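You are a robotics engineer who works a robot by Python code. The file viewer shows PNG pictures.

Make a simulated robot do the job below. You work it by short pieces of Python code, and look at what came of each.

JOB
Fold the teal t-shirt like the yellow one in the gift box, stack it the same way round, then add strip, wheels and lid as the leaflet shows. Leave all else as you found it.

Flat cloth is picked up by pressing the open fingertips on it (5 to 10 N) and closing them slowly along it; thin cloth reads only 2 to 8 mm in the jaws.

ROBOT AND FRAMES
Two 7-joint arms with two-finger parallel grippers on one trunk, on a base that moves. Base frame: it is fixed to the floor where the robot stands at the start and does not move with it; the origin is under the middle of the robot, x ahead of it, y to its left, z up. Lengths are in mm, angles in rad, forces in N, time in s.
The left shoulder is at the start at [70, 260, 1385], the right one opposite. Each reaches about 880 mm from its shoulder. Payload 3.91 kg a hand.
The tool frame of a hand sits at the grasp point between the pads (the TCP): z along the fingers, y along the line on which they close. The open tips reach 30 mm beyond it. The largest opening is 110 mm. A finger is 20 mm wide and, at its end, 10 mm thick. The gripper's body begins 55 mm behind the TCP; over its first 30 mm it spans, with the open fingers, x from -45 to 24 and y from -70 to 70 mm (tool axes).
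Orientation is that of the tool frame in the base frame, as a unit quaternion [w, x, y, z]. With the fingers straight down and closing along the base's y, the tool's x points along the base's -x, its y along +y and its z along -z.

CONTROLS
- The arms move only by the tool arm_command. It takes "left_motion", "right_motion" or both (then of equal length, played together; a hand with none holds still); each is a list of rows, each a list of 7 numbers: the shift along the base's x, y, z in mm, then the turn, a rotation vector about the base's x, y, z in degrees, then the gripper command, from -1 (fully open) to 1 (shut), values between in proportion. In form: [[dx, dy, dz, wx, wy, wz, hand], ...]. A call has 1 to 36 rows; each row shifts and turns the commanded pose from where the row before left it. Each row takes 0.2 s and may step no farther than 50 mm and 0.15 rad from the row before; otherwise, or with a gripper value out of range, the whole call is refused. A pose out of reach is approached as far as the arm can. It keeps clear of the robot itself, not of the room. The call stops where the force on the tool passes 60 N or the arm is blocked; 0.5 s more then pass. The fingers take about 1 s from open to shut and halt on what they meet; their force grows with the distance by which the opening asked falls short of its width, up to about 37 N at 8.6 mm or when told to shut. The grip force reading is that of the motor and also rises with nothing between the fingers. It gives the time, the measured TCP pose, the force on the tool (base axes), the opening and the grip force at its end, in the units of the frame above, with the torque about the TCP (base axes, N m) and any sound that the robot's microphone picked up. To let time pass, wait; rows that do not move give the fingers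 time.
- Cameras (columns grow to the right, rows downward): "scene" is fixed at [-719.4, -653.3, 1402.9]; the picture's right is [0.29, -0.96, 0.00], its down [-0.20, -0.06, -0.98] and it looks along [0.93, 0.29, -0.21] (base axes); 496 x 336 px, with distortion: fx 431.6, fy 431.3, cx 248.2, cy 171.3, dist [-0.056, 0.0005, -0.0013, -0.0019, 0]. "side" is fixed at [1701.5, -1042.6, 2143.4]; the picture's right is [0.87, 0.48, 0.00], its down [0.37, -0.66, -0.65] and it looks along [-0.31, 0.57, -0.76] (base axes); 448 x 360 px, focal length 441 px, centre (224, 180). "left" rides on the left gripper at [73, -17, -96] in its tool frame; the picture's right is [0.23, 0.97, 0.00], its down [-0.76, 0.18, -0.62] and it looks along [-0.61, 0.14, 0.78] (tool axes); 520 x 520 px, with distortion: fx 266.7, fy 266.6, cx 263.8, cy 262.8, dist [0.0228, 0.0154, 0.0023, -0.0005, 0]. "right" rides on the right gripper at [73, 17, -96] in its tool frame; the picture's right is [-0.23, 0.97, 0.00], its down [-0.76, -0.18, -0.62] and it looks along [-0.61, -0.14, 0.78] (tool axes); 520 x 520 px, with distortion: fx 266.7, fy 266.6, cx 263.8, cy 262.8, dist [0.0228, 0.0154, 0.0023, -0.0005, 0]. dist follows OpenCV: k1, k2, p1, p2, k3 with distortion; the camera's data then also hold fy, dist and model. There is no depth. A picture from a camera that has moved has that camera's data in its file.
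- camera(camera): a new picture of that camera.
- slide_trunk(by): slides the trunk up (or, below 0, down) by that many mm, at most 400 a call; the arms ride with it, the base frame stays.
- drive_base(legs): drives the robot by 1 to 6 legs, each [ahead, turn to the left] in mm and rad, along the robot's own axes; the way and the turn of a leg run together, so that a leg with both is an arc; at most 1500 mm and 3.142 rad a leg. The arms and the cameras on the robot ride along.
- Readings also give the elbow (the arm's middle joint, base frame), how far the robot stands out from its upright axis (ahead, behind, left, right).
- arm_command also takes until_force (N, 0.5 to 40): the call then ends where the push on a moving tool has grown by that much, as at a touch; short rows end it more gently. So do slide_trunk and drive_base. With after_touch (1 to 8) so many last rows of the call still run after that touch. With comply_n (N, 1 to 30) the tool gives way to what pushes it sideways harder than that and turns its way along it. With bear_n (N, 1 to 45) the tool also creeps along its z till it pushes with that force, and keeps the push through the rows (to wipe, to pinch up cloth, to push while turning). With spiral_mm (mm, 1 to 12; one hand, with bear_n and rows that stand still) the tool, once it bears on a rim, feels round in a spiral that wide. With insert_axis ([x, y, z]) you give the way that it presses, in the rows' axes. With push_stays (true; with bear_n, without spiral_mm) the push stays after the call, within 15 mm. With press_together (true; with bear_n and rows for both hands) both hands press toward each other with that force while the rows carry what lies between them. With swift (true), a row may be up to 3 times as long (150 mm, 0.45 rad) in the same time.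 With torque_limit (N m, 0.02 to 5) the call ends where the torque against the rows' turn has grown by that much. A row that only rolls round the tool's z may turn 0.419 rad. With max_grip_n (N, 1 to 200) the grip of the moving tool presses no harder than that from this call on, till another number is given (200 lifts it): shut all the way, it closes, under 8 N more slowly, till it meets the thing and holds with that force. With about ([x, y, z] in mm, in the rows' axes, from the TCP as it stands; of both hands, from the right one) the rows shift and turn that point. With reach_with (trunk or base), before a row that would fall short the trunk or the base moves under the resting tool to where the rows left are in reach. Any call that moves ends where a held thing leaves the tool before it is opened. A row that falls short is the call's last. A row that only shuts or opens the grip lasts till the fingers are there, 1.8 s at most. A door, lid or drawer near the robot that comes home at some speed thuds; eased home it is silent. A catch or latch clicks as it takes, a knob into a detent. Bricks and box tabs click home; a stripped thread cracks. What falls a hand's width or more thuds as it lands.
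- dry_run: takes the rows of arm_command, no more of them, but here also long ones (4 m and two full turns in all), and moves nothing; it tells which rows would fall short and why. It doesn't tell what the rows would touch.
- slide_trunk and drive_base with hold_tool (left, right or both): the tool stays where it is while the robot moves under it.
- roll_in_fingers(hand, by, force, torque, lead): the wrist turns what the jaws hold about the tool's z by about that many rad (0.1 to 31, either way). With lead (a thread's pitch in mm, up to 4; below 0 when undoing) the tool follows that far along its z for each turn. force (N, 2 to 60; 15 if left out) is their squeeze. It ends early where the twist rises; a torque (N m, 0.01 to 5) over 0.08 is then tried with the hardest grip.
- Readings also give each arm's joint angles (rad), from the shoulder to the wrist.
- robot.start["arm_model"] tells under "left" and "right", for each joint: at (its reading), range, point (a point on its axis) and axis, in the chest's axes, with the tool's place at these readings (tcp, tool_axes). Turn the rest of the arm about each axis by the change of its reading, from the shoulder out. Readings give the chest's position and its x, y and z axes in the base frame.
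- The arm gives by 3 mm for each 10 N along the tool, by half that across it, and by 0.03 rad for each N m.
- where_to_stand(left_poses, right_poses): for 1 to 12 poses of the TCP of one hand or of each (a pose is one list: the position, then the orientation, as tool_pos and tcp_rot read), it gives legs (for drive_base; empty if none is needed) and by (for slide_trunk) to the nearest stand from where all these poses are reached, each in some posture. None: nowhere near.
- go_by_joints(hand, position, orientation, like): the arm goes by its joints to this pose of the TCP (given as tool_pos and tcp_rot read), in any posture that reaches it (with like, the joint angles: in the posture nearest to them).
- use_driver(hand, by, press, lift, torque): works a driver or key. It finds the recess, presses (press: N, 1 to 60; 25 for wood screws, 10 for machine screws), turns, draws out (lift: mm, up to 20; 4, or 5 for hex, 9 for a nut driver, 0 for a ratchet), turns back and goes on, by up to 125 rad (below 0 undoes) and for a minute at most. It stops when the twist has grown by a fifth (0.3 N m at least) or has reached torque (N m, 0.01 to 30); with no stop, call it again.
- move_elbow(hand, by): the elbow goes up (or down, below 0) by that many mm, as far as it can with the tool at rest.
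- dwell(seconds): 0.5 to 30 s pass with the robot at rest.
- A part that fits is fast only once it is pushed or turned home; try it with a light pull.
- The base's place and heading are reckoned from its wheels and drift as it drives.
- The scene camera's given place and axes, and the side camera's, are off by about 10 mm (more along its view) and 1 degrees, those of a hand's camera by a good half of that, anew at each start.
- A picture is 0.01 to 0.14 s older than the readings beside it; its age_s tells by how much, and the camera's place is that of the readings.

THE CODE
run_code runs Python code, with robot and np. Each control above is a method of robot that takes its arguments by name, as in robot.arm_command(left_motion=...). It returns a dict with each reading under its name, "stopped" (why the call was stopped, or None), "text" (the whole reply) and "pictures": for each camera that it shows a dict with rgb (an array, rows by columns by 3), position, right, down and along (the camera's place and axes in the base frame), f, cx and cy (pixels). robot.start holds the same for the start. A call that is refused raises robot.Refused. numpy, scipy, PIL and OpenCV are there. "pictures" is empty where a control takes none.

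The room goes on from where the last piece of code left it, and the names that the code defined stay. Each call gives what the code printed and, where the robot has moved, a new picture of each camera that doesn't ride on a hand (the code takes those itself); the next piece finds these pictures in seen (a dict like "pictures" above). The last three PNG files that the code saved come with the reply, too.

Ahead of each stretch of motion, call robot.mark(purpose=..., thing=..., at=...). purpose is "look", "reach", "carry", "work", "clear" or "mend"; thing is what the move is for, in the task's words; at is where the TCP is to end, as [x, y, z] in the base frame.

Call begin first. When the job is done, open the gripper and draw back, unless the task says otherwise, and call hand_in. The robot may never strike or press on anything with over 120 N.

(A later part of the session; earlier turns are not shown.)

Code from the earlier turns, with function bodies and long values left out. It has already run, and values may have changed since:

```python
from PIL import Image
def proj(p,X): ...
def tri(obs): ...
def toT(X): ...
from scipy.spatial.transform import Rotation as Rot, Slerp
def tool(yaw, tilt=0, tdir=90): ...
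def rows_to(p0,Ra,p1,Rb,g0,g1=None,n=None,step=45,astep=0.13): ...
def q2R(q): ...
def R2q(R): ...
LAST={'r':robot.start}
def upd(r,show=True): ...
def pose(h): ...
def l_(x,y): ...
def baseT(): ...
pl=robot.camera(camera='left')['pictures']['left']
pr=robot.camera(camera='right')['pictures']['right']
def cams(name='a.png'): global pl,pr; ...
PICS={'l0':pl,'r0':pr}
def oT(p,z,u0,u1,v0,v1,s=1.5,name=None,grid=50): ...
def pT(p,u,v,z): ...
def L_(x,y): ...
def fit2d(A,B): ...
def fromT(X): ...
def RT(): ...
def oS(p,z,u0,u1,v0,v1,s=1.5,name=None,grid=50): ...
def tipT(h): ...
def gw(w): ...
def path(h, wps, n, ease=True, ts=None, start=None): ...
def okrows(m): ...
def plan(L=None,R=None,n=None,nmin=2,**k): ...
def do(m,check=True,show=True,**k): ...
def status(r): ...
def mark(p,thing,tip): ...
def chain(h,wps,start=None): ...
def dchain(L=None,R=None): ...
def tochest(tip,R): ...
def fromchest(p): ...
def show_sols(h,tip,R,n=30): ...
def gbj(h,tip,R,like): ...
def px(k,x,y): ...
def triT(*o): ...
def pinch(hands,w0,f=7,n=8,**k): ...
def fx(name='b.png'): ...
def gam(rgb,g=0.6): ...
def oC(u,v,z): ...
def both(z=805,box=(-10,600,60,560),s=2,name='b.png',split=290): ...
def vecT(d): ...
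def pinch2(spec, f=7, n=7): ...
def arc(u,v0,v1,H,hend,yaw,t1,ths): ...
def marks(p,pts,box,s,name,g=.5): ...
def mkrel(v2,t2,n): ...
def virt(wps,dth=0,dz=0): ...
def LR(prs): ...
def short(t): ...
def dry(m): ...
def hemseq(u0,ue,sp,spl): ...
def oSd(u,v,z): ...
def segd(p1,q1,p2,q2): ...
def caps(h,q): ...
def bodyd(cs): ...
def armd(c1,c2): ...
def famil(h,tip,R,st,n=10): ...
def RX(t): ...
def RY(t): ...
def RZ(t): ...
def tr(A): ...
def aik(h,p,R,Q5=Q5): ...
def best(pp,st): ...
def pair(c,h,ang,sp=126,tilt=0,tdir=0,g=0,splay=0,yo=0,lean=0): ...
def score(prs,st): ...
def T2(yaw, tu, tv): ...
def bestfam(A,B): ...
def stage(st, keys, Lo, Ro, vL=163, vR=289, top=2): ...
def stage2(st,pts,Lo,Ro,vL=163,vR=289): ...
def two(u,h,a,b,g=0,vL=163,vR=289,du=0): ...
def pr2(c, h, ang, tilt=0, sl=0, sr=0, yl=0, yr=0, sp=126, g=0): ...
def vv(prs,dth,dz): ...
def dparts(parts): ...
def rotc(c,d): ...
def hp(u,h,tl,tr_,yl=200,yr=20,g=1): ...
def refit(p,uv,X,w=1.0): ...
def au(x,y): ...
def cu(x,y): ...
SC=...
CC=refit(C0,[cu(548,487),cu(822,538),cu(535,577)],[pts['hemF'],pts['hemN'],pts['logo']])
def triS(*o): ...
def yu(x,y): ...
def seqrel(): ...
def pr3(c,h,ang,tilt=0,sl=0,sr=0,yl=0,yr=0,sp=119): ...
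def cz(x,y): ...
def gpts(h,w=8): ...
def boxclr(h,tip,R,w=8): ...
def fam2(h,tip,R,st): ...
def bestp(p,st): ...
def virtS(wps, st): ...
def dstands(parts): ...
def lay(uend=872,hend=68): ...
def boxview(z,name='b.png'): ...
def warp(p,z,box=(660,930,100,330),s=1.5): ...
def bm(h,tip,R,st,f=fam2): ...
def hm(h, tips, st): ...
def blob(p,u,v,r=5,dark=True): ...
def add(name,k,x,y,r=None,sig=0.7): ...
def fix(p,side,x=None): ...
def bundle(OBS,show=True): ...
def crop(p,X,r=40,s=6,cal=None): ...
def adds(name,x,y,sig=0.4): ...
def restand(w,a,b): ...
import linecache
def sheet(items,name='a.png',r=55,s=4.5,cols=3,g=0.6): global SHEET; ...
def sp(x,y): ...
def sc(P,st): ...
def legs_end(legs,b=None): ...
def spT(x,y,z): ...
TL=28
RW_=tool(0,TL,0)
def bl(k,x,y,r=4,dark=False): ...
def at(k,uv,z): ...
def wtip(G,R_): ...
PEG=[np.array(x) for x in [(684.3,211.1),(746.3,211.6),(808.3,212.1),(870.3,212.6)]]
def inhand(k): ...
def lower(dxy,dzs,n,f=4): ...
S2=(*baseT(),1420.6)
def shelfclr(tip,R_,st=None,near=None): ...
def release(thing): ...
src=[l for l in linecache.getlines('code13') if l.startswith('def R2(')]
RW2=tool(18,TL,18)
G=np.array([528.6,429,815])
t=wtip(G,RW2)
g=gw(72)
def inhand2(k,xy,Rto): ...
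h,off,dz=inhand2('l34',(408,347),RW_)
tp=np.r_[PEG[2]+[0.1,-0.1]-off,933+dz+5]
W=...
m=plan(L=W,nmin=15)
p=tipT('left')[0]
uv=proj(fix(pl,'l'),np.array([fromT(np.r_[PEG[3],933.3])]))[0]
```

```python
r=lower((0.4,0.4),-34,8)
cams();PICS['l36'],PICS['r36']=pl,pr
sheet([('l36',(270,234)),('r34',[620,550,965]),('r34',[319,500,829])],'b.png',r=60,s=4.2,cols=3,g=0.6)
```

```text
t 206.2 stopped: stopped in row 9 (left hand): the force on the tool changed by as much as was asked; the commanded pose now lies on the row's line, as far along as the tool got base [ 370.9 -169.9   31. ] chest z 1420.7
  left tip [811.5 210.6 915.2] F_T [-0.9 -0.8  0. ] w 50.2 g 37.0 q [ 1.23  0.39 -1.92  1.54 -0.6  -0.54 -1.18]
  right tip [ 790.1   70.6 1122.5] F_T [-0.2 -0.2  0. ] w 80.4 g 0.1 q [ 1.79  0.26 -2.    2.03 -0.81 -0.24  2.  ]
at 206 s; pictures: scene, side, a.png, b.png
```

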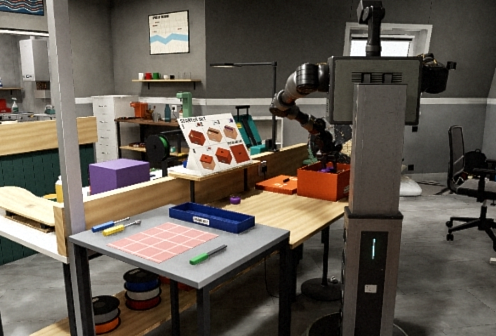

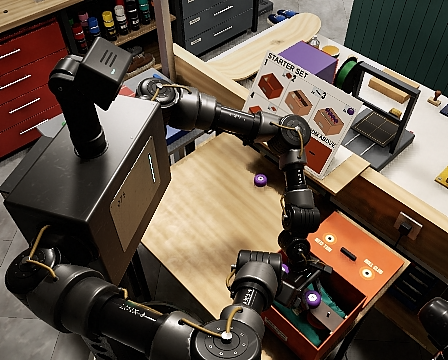

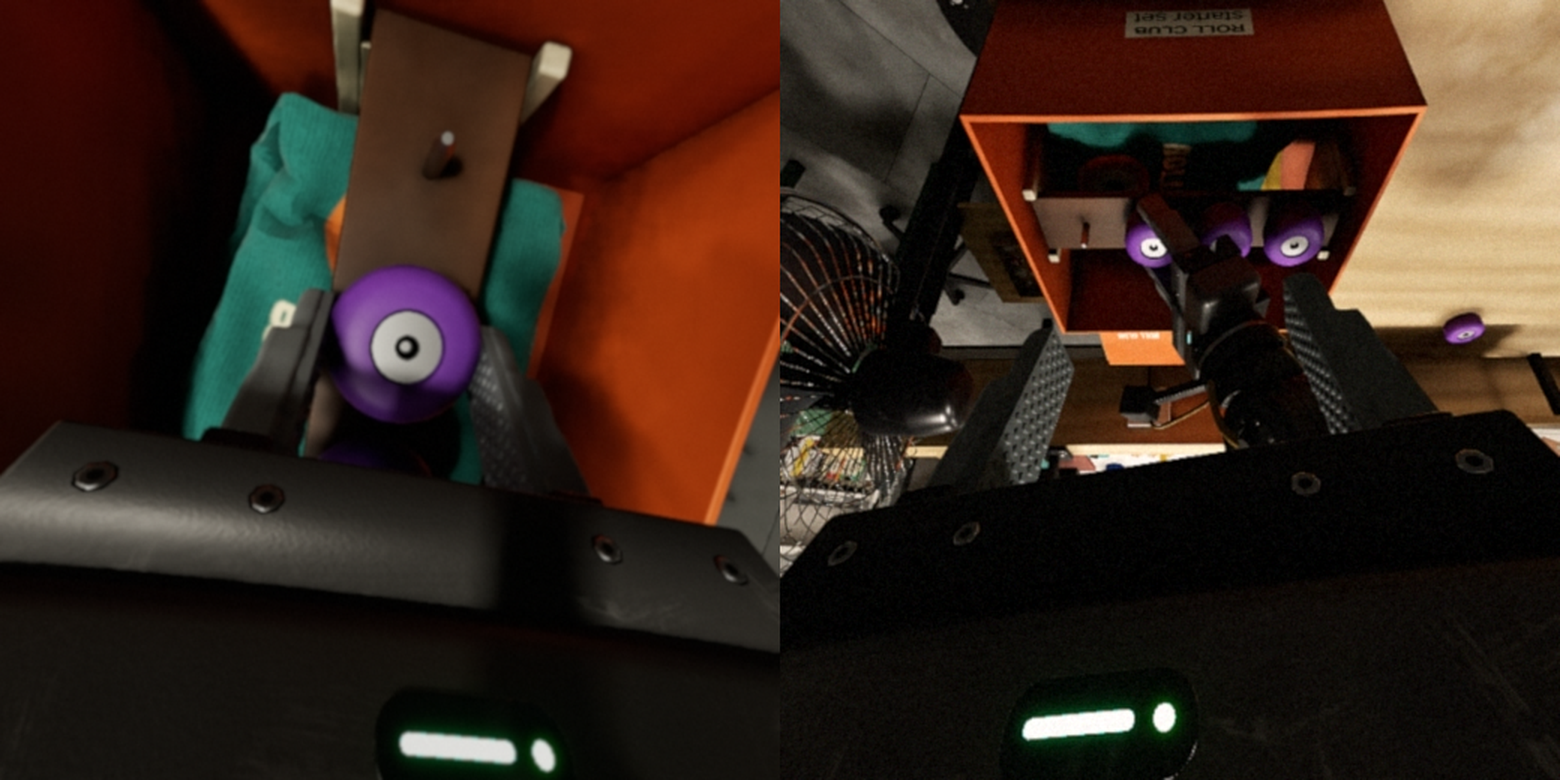

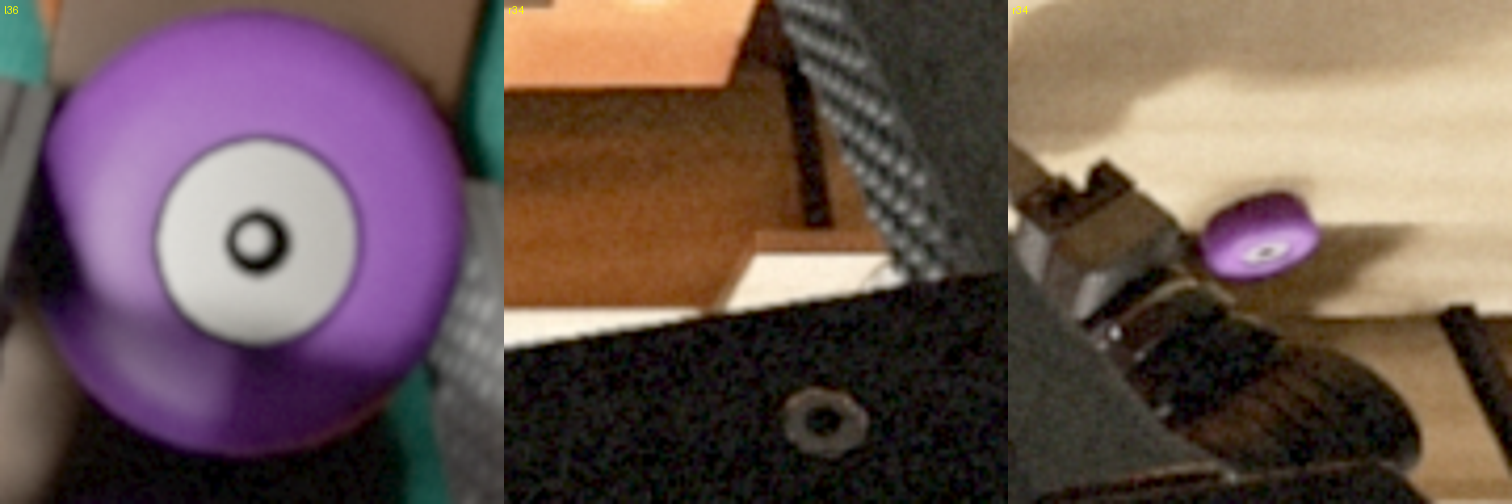

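```python
k,u,v=sp(757,254);X,e=tri([(fix(PICS[k],'r'),u,v),(SC,336.2,193.2)]);print('shelf corner',toT(X).round(),e)
X,e=tri([(fix(PICS[k],'r'),u,v),(SC,336.2,193.2),(CC,259.5,160.4)]);print('shelf corner',toT(X).round(),e)
k2,u2,v2=sp(757,230);print('underside',[pT(fix(PICS[k],'r'),u2,v2,z) for z in (945,950,955)])
print('w1',spT(1265,252,829.5),'w3 check',at('r26',bl('r26',1374,265,4,True),829.5))
for yaw,tl in [(60,40),(75,38),(75,42),(90,38),(90,42)]:
    R_=tool(yaw,tl,yaw);t=wtip((319,499,815),R_);print(yaw,tl,bm('left',t,R_,S2),end=' ');shelfclr(t,R_)
for tl in (38,42):
    R_=tool(0,tl,0)
    for t in [(875,211,915),(875,211,975),(780,225,978),(640,300,978),(560,350,950)]: print(tl,t,bm('left',t,R_,S2),boxclr('left',t,R_,72))
```

```text
shelf corner [623. 559. 961.] [2.7, 1.9]
shelf corner [625. 554. 969.] [3.2, 2.0, 0.9]
underside [array([613.6, 563.9, 945. ]), array([616.9, 552.3, 950. ]), array([620.2, 540.8, 955. ])]
w1 [317.6 499.7 829.5] w3 check [531.4 344.7 829.5]
60 40 (0.96, [-0.1, 1.2, -1.1, 1.6, 0.5, -0.6, -1.5]) [321. 503. 810.] hand 18 arm by q5 [(np.float64(0.5), 104)]
75 38 (0.9, [-0.1, 1.1, -1.0, 1.6, 0.3, -0.8, -1.3]) [320. 503. 809.] hand 22 arm by q5 [(np.float64(0.3), 105)]
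75 42 (-1, None) [320. 504. 810.] hand 31 arm by q5 []
90 38 (0.88, [0.2, 1.2, -1.4, 1.6, 0.1, -1.0, -0.8]) [319. 503. 809.] hand 31 arm by q5 [(np.float64(0.0), 64)]
90 42 (0.9, [-0.0, 1.1, -1.2, 1.6, 0.3, -1.1, -1.1]) [319. 504. 810.] hand 41 arm by q5 [(np.float64(0.0), 60), (np.float64(0.2), 80)]
38 (875, 211, 915) (0.63, [1.0, 0.4, -1.5, 1.4, -0.5, -0.6, -1.7]) 32
38 (875, 211, 975) (0.68, [1.1, 0.4, -1.5, 1.5, -0.6, -0.7, -1.5]) 48
38 (780, 225, 978) (0.67, [0.7, 0.6, -1.1, 1.8, -0.8, -0.8, -1.6]) 55
38 (640, 300, 978) (0.42, [0.6, 1.0, -1.1, 2.1, -0.6, -0.7, -1.8]) 26
38 (560, 350, 950) (0.47, [0.4, 1.3, -1.2, 2.0, -0.2, -0.5, -2.0]) 68
42 (875, 211, 915) (0.66, [1.0, 0.4, -1.6, 1.4, -0.3, -0.6, -1.7]) 33
42 (875, 211, 975) (0.71, [1.1, 0.5, -1.6, 1.6, -0.5, -0.7, -1.5]) 48
42 (780, 225, 978) (0.65, [0.7, 0.6, -1.1, 1.9, -0.6, -0.8, -1.8]) 55
42 (640, 300, 978) (0.42, [0.5, 1.1, -1.1, 2.1, -0.4, -0.6, -1.9]) 25
42 (560, 350, 950) (0.48, [0.2, 1.2, -1.0, 2.0, -0.2, -0.4, -2.1]) 68
at 206 s; pictures: none, as the robot has not moved
```

```python
def rowposes(rows,h='left'):
    p,R_=pose(h);p=np.array(p,float);out=[]
    for q in rows:
        p=p+q[:3];R_=Rot.from_rotvec(np.radians(q[3:6])).as_matrix()@R_;out.append((toT(p+30*R_[:,2]),RT().T@R_))
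    return out
def clr(m):
    lo,hi=np.array([85,546,940.]),np.array([635,750,1225.]);a=[];b_=[]
    for t,R_ in rowposes(m['left_motion']):
        G=(t-30*R_[:,2])+gpts('left',76)@R_.T;a.append(round(np.linalg.norm(np.maximum(np.maximum(lo-G,G-hi),0),axis=1).min()));b_.append(boxclr('left',t,R_,76))
    print('shelf',min(a),'box',min(b_));return min(min(a),min(b_))
RW1=tool(75,40,75);RW4=tool(0,40,0);G=np.array([318.6,499,816.5]);t1=wtip(G,RW1);g=gw(74)
p=tipT('left')[0]
W=[(p+[-1,0,35],RW_,g),((780,226,974),tool(2,29,2),g),((610,300,974),tool(20,33,20),g),((430,395,915),tool(55,38,55),g),((328,462,858),RW1,g),(t1+[-3,-12,20],RW1,g),(t1,RW1,g)]
m=plan(L=W,nmin=18)
if clr(m)>=18 and dry(m):
    p=release('wheel');mark('reach','wheel',t1)
    m=plan(L=W,nmin=18);m['left_motion']+=[[0,0,0,0,0,0,1]]
    r=do(m);print(toT(LAST['r']['left_elbow']))
    cams();PICS['l37'],PICS['r37']=pl,pr
```

```text
shelf 27 box 23
dry: 18 rows; every row is in reach
dry: 19 rows; every row is in reach
t 212.0 stopped: None base [ 371.  -169.9   31. ] chest z 1420.7
  left tip [319.8 503.2 811.1] F_T [ 0.  -1.5  0.7] w 50.6 g 37.3 q [ 0.49  1.17 -1.95  1.61  0.46 -0.89 -1.  ]
  right tip [ 790.    70.7 1122.6] F_T [-0.2  0.2 -0.3] w 80.4 g 0.1 q [ 1.79  0.26 -2.    2.03 -0.81 -0.24  2.  ]
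[ 181.472  416.009 1263.   ]
at 212 s; pictures: scene, side, a.png
```

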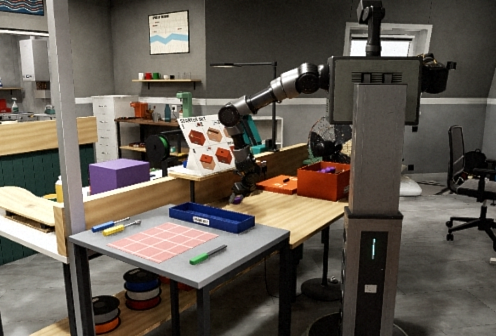

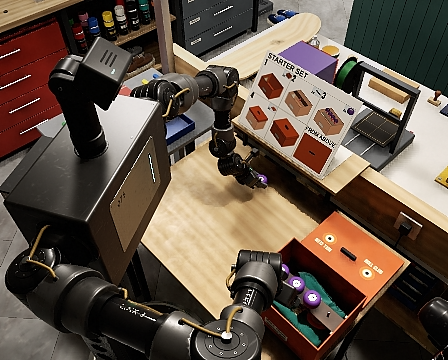

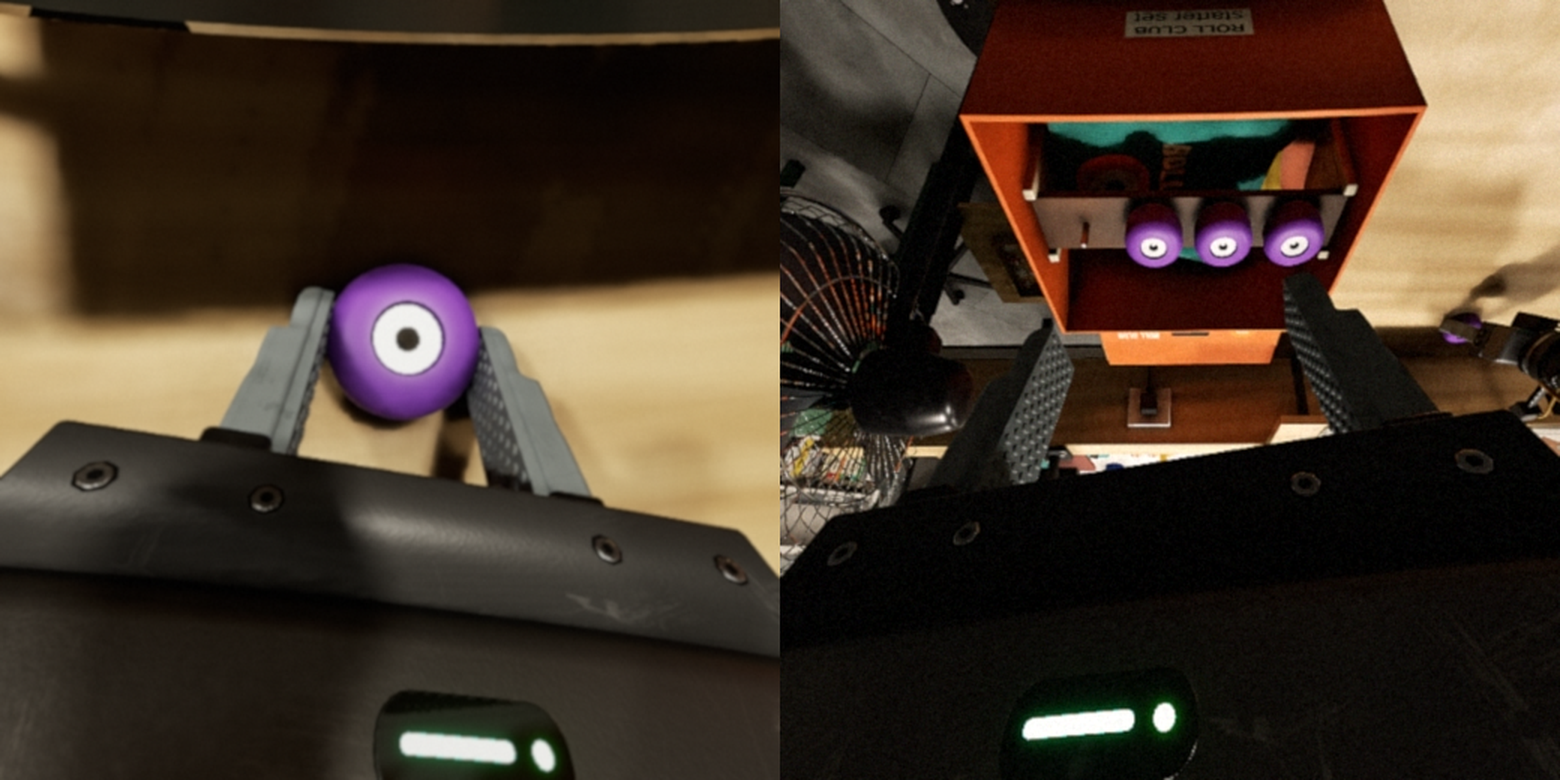

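```python
h,off,dz=inhand2('l37',(408,339),RW4);print(h,off,dz)
print('peg4 l36',at('l36',bl('l36',447,138,7),933.3))
tp=np.r_[np.array([870.6,212.9])-off,933+dz+5];print(tp)
p=tipT('left')[0]
W=[(p+[-1,-8,20],RW1,1),((335,455,865),RW1,1),((440,390,925),tool(52,40,52),1),((610,305,980),tool(20,40,20),1),((835,220,978),RW4,1),(tp+[0,0,10],RW4,1),(tp,RW4,1)]
m=plan(L=W,nmin=20)
if clr(m)>=15:
    mark('carry','wheel',np.r_[tp[:2],908+dz]);r=do(m)
    cams();PICS['l38'],PICS['r38']=pl,pr
    p=tipT('left')[0];hl=bl('l38',408,339,14,True)
    print('hole',at('l38',hl,p[2]+28.5-dz))
    sheet([('l38',(270,234)),('r38',[870,211,940])],'b.png',r=60,s=6,cols=2,g=0.6)
    Image.fromarray(gam(oT(fix(pl,'l'),912,800,940,150,280,7,None,10),.6)).save('c.png')
```

```text
(np.float64(271.3651202749141), np.float64(225.7483676975945)) [-4.051  1.514] 10.071711414429274
peg4 l36 [870.4 213.1 933.3]
[874.651 211.386 948.072]
shelf 32 box 28
dry: 20 rows; every row is in reach
t 216.5 stopped: None base [ 370.9 -169.9   31. ] chest z 1420.5
  left tip [874.1 211.7 948.3] F_T [-0.6 -1.  -1.3] w 50.4 g 36.5 q [ 1.23  0.38 -1.91  1.49 -0.38 -0.56 -1.31]
  right tip [ 789.8   71.1 1122.8] F_T [-0.3  0.1 -0.3] w 80.4 g 0.1 q [ 1.79  0.26 -2.    2.03 -0.81 -0.24  2.  ]
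hole [869.8 213.4 966.7]
at 216 s; pictures: scene, side, a.png, b.png, c.png
```

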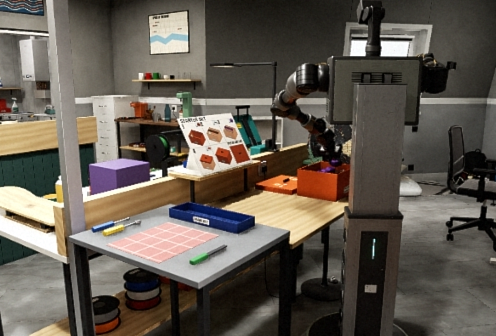

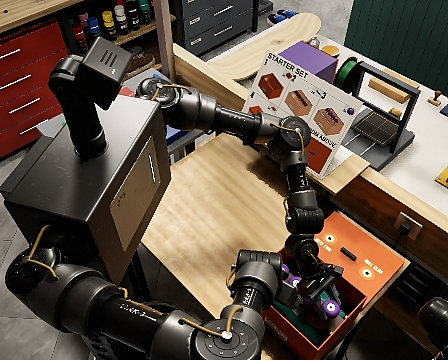

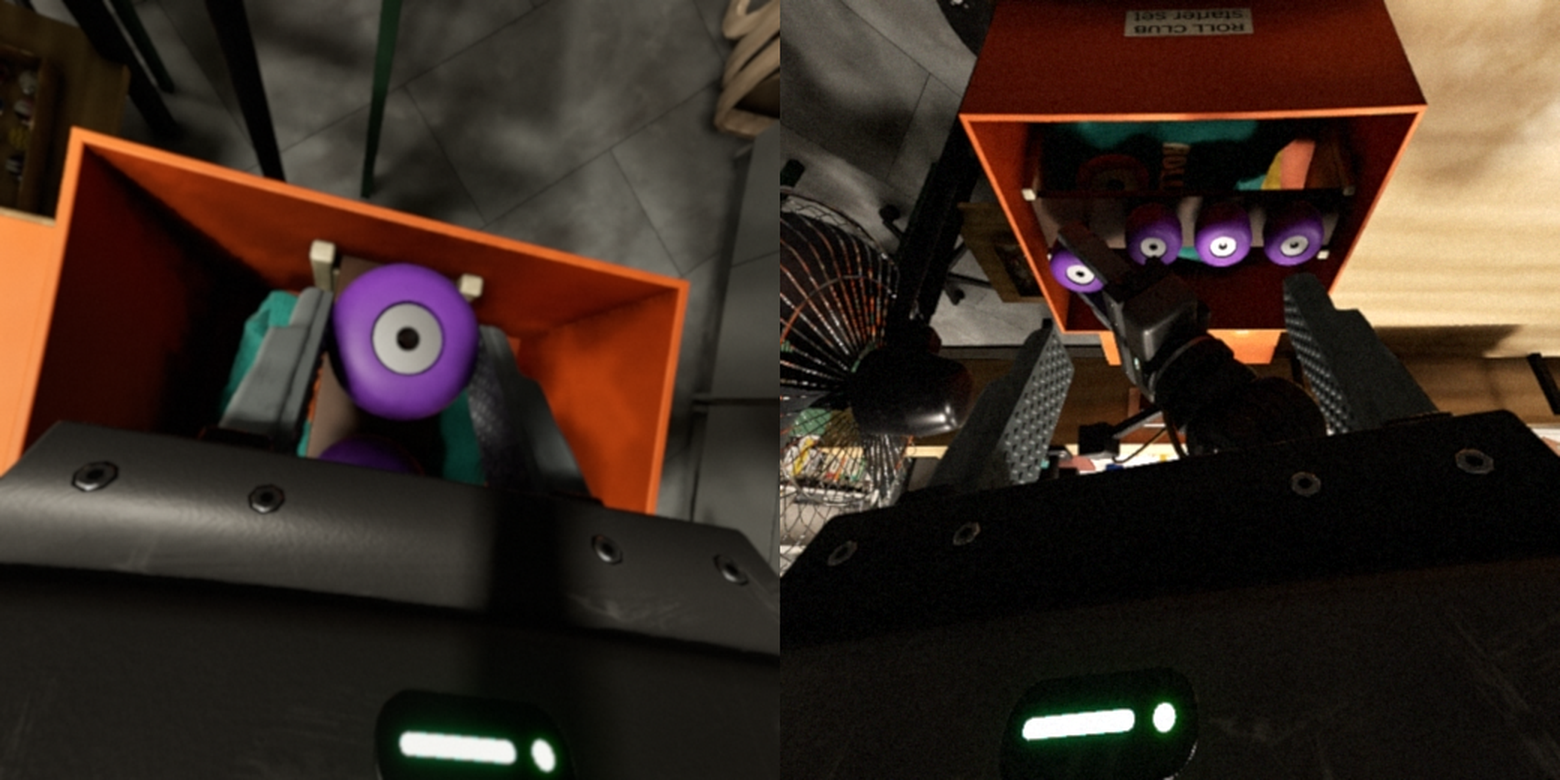

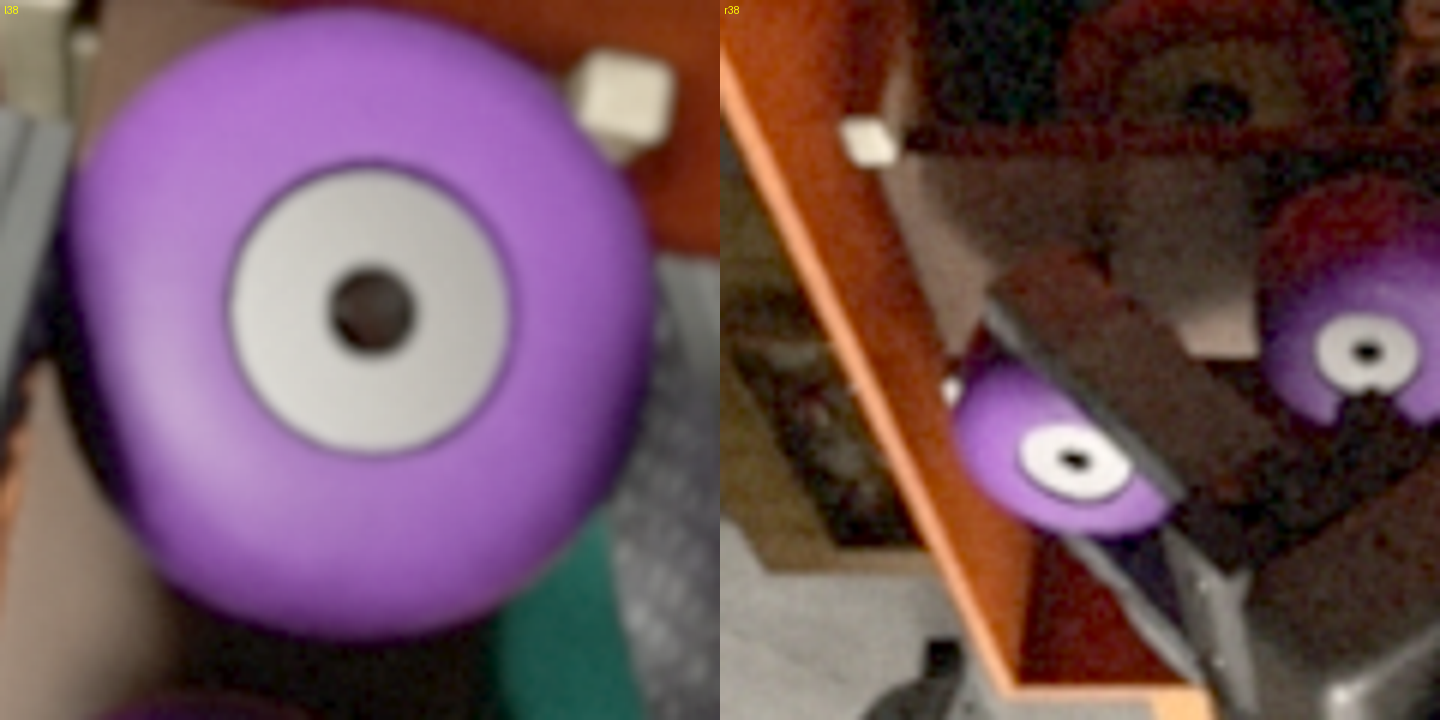

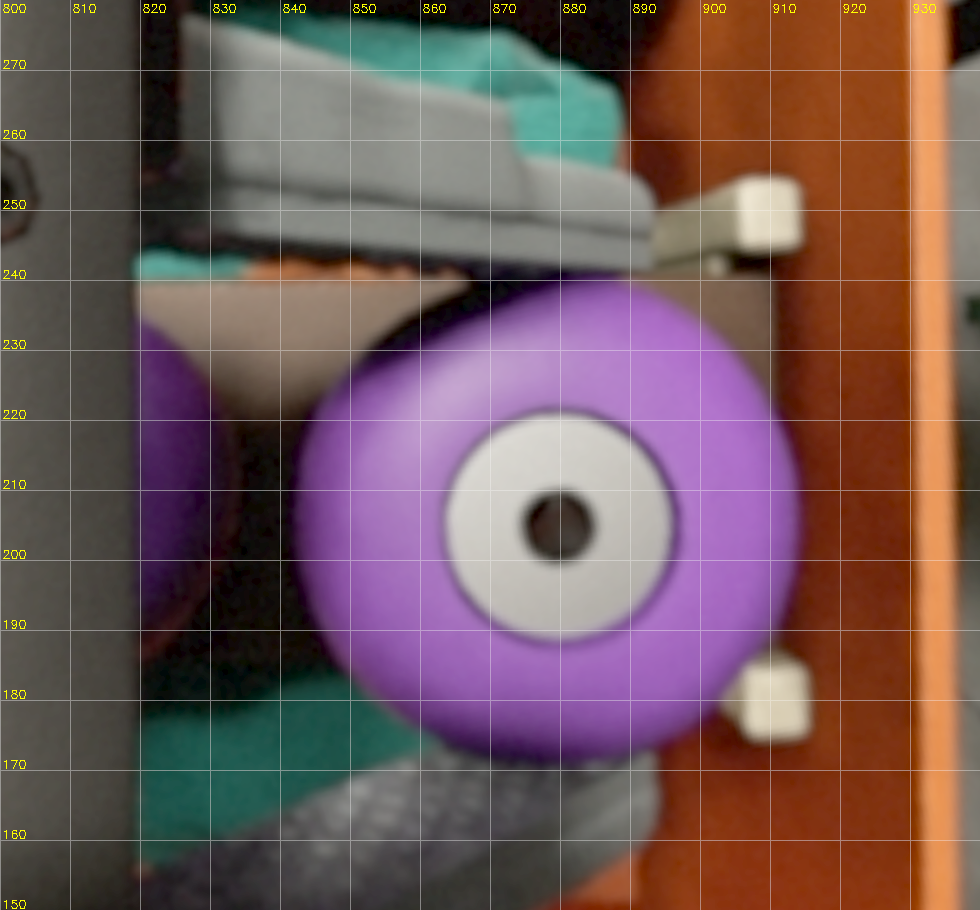

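```python
k,u,v=sp(1076,460);hr=blob(PICS[k],u,v,4,True)[:2]
X,e=tri([(fix(PICS['l38'],'l'),*hl),(fix(PICS['r38'],'r'),*hr)]);H=toT(X);print('hole',H,e)
X,e=tri([(fix(PICS['l36'],'l'),*bl('l36',447,138,7)),(fix(PICS['r37'],'r'),*bl('r37',1084,245,3))]);P4=toT(X);print('peg',P4,e)
d=(P4-H)[:2];print(d)
if np.abs(d).max()<1.5:
    r=lower((d[0]*.7+.2,d[1]*.7),-34,8)
    cams();PICS['l39'],PICS['r39']=pl,pr
    sheet([('l39',(270,234)),('r39',[870,211,920])],'b.png',r=60,s=6,cols=2,g=0.6)
```

```text
hole [869.727 213.335 965.7  ] [0.6, 0.2]
peg [870.367 213.035 932.5  ] [0.9, 0.2]
[ 0.64 -0.3 ]
t 219.0 stopped: stopped in row 9 (left hand): the force on the tool changed by as much as was asked; the commanded pose now lies on the row's line, as far along as the tool got base [ 370.9 -169.9   31. ] chest z 1420.5
  left tip [874.6 211.2 918.2] F_T [-1.2 -1.4  0. ] w 50.4 g 36.8 q [ 1.18  0.35 -1.93  1.4  -0.3  -0.54 -1.36]
  right tip [ 790.    70.6 1122.6] F_T [-0.1  0.2 -0.2] w 80.4 g 0.0 q [ 1.79  0.26 -2.    2.03 -0.81 -0.24  2.  ]
at 219 s; pictures: scene, side, a.png, b.png
```

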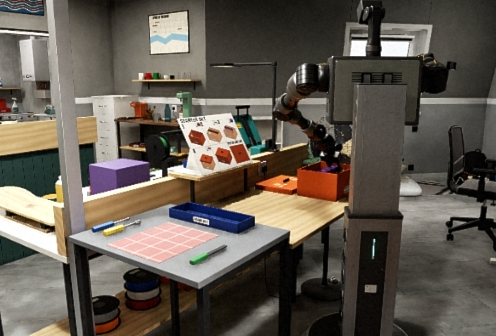

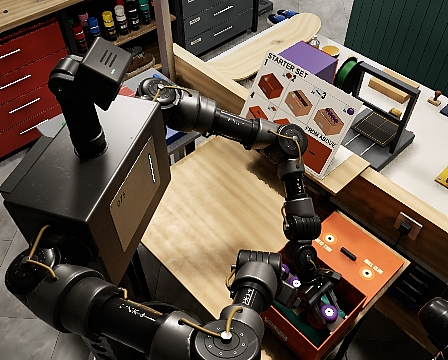

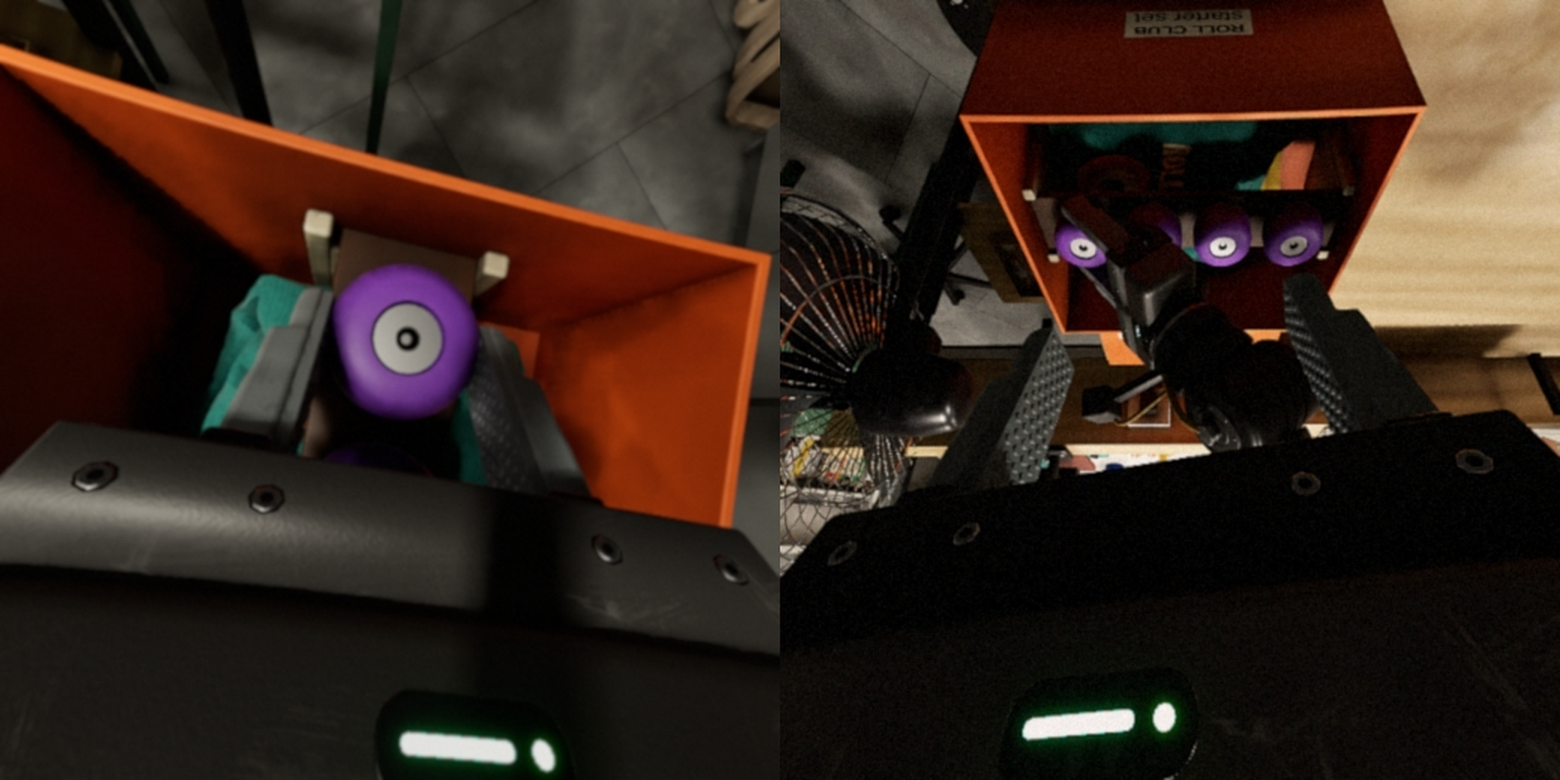

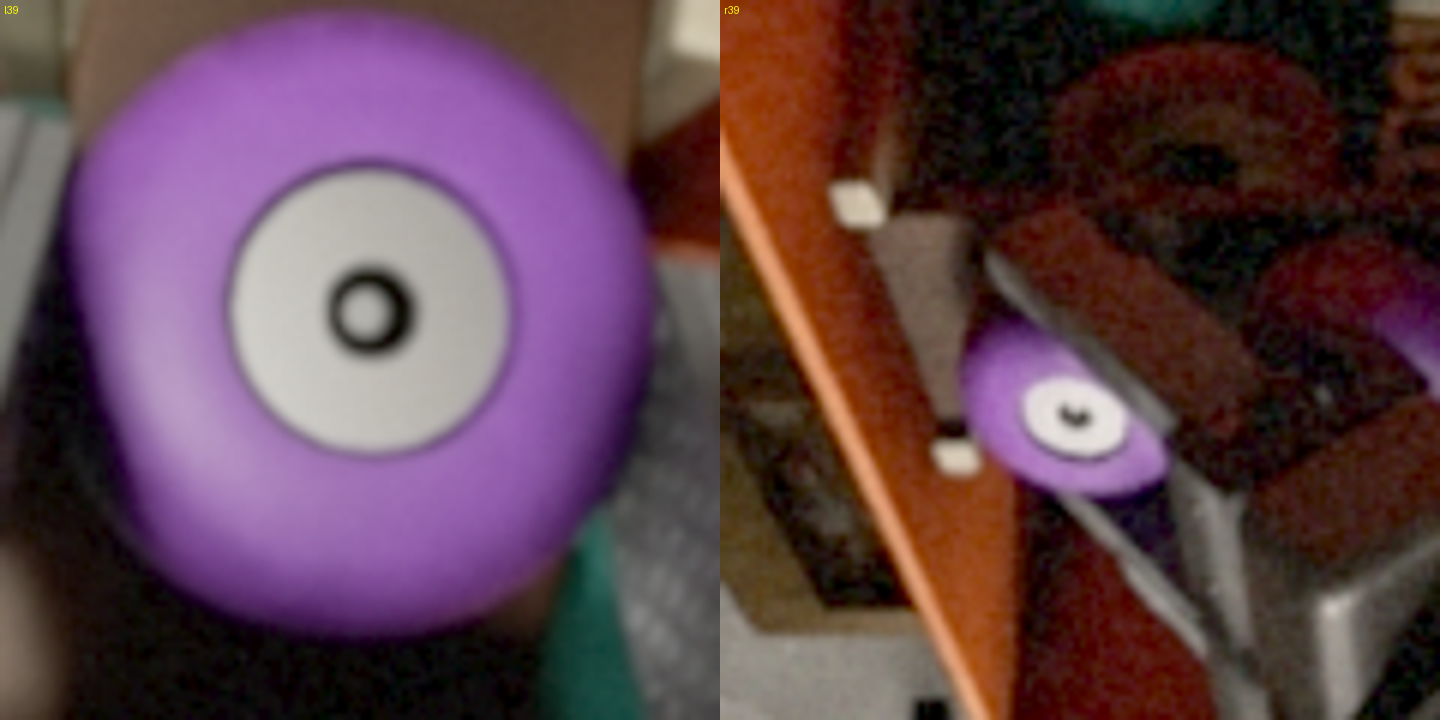

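```python
sd=dict(SC);sd['rgb']=seen['side']['rgb']
ims=[oT(sd,835,590,950,320,620,2,None,20),oT(fix(PICS['r37'],'r'),835,590,950,320,620,2,None,20),oT(fix(PICS['l34'],'l'),835,590,950,320,620,2,None,20),oT(fix(PICS['l26'],'l'),835,590,950,320,620,2,None,20)]
Image.fromarray(gam(np.vstack([np.hstack(ims[:2]),np.hstack(ims[2:])]),.8)).save('a.png')
Image.fromarray(seen['scene']['rgb']).crop((245,160,325,210)).resize((1280,800),Image.LANCZOS).save('b.png')
for tl in (0,10,15,20,25,30):
    print(tl,[[bm('left',t,tool(0,tl,0),(*S2[:3],z))[0] for t in [(772,472,838),(800,462,900),(800,455,1005),(777,212,1005),(777,212,952)]] for z in (1420,1300)])
```

```text
0 [[-1, -1, 0.13, 0.41, 0.39], [0.13, 0.13, 0.26, 0.41, 0.42]]
10 [[-1, 0.2, 0.51, 0.5, 0.51], [0.52, 0.5, 0.43, 0.45, 0.46]]
15 [[0.19, 0.37, 0.58, 0.51, 0.55], [0.59, 0.55, 0.46, 0.49, 0.51]]
20 [[0.32, 0.48, 0.63, 0.56, 0.59], [0.67, 0.59, 0.51, 0.51, 0.51]]
25 [[0.42, 0.58, 0.67, 0.59, 0.67], [0.75, 0.67, 0.59, 0.5, 0.54]]
30 [[0.48, 0.65, 0.75, 0.63, 0.74], [0.83, 0.75, 0.67, 0.45, 0.51]]
at 219 s; pictures: a.png, b.png
```

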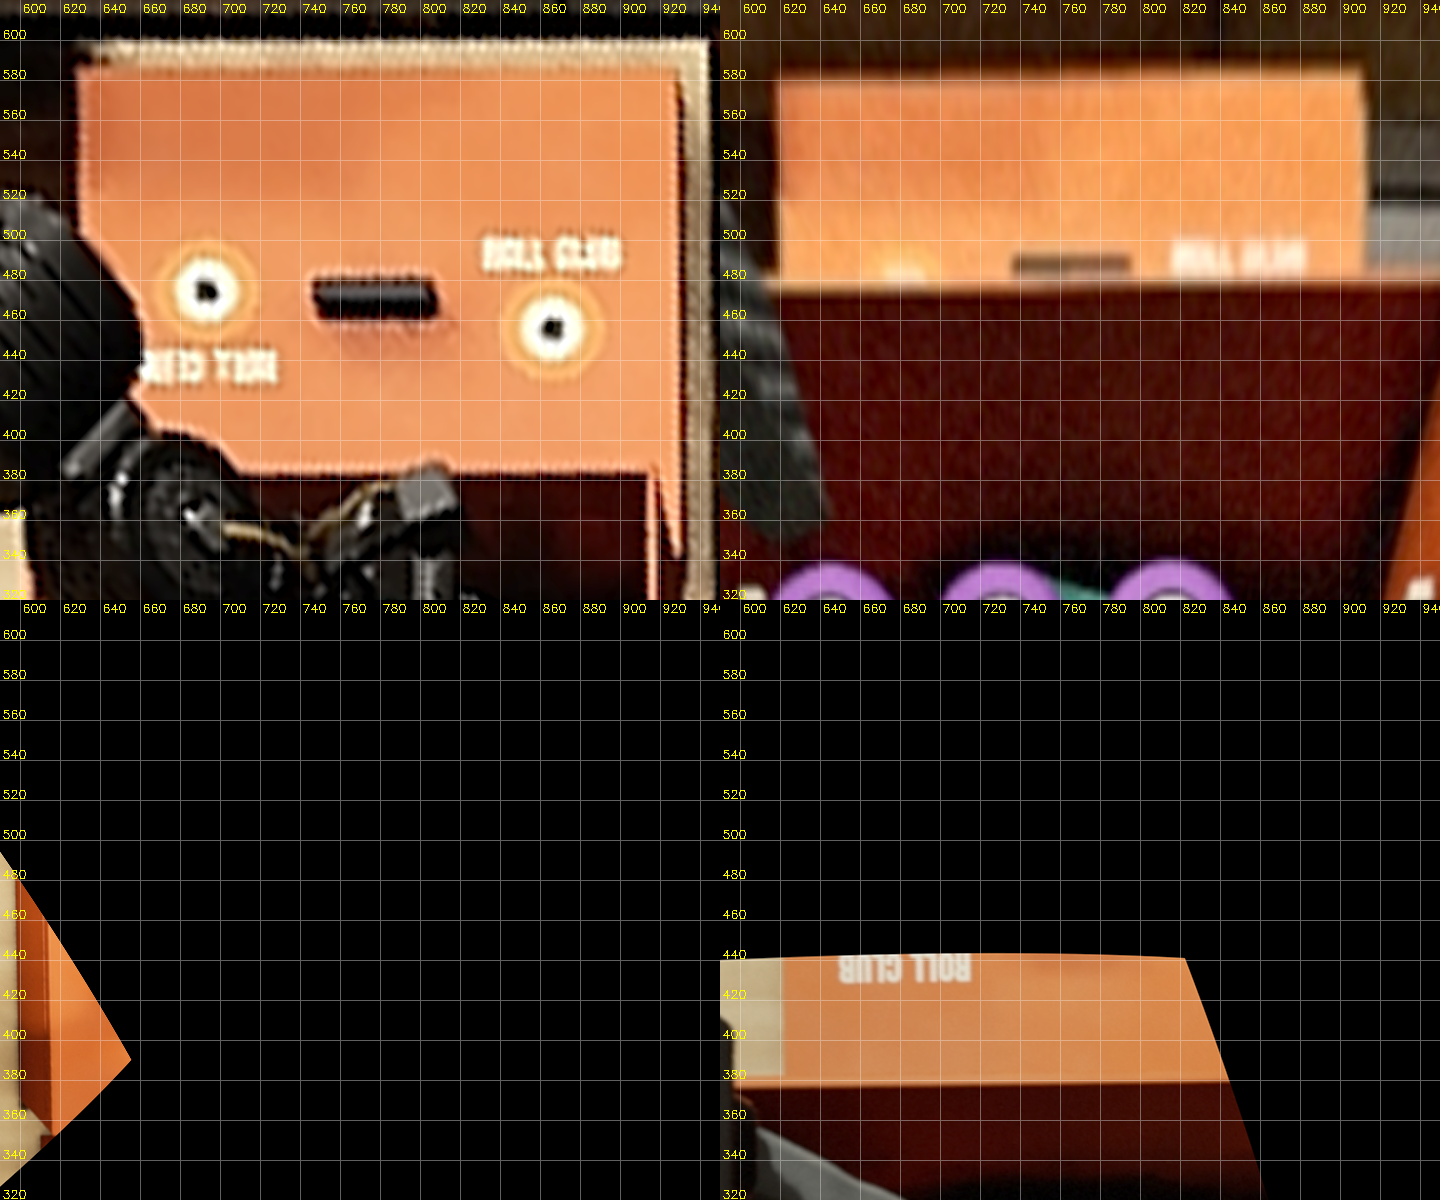

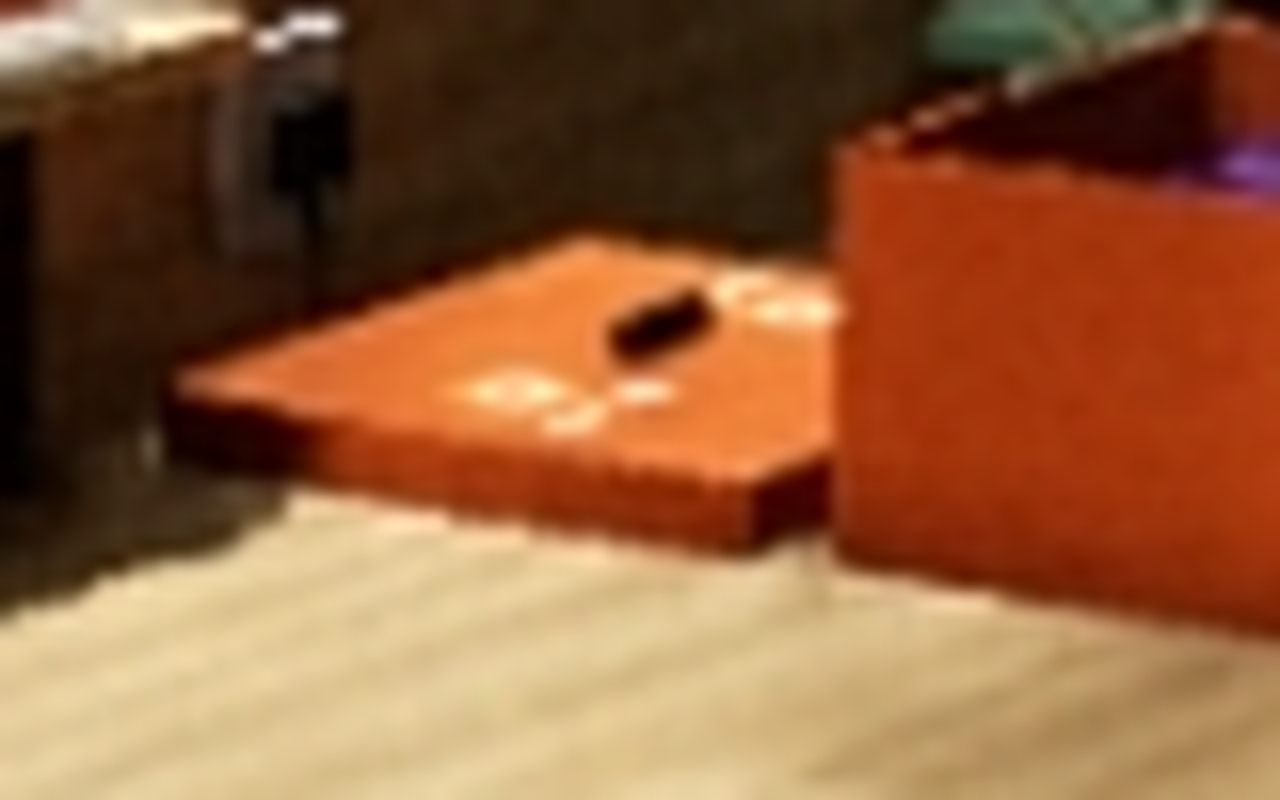

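```python
RL=tool(0,20,0);g=gw(72)
p=tipT('left')[0]
W=[(p+[-3,0,36],RW4,g),((850,240,980),tool(0,35,0),gw(62)),((790,370,992),tool(0,24,0),gw(45)),((756,455,975),RL,gw(40))]
m=plan(L=W,nmin=11)
if clr(m)>=15 and dry(m):
    release('wheel');mark('reach','lid',(767,468,837))
    r=do(plan(L=W,nmin=11))
    cams();PICS['l40'],PICS['r40']=pl,pr
    Image.fromarray(gam(oT(fix(pl,'l'),832,590,950,320,620,3.5,None,20),.8)).save('b.png')
```

```text
shelf 43 box 33
dry: 11 rows; every row is in reach
dry: 11 rows; every row is in reach
t 222.3 stopped: None base [ 371.  -169.9   31. ] chest z 1420.0
  left tip [756.  454.6 975. ] F_T [-0.3 -0.6 -0.4] w 40.7 g 0.0 q [ 1.42  0.68 -1.94  1.25 -0.73  0.01 -1.51]
  right tip [ 790.1   71.1 1122.6] F_T [-0.3 -0.   0.1] w 80.4 g 0.0 q [ 1.79  0.26 -2.    2.03 -0.81 -0.24  2.  ]
at 222 s; pictures: scene, side, a.png, b.png
```

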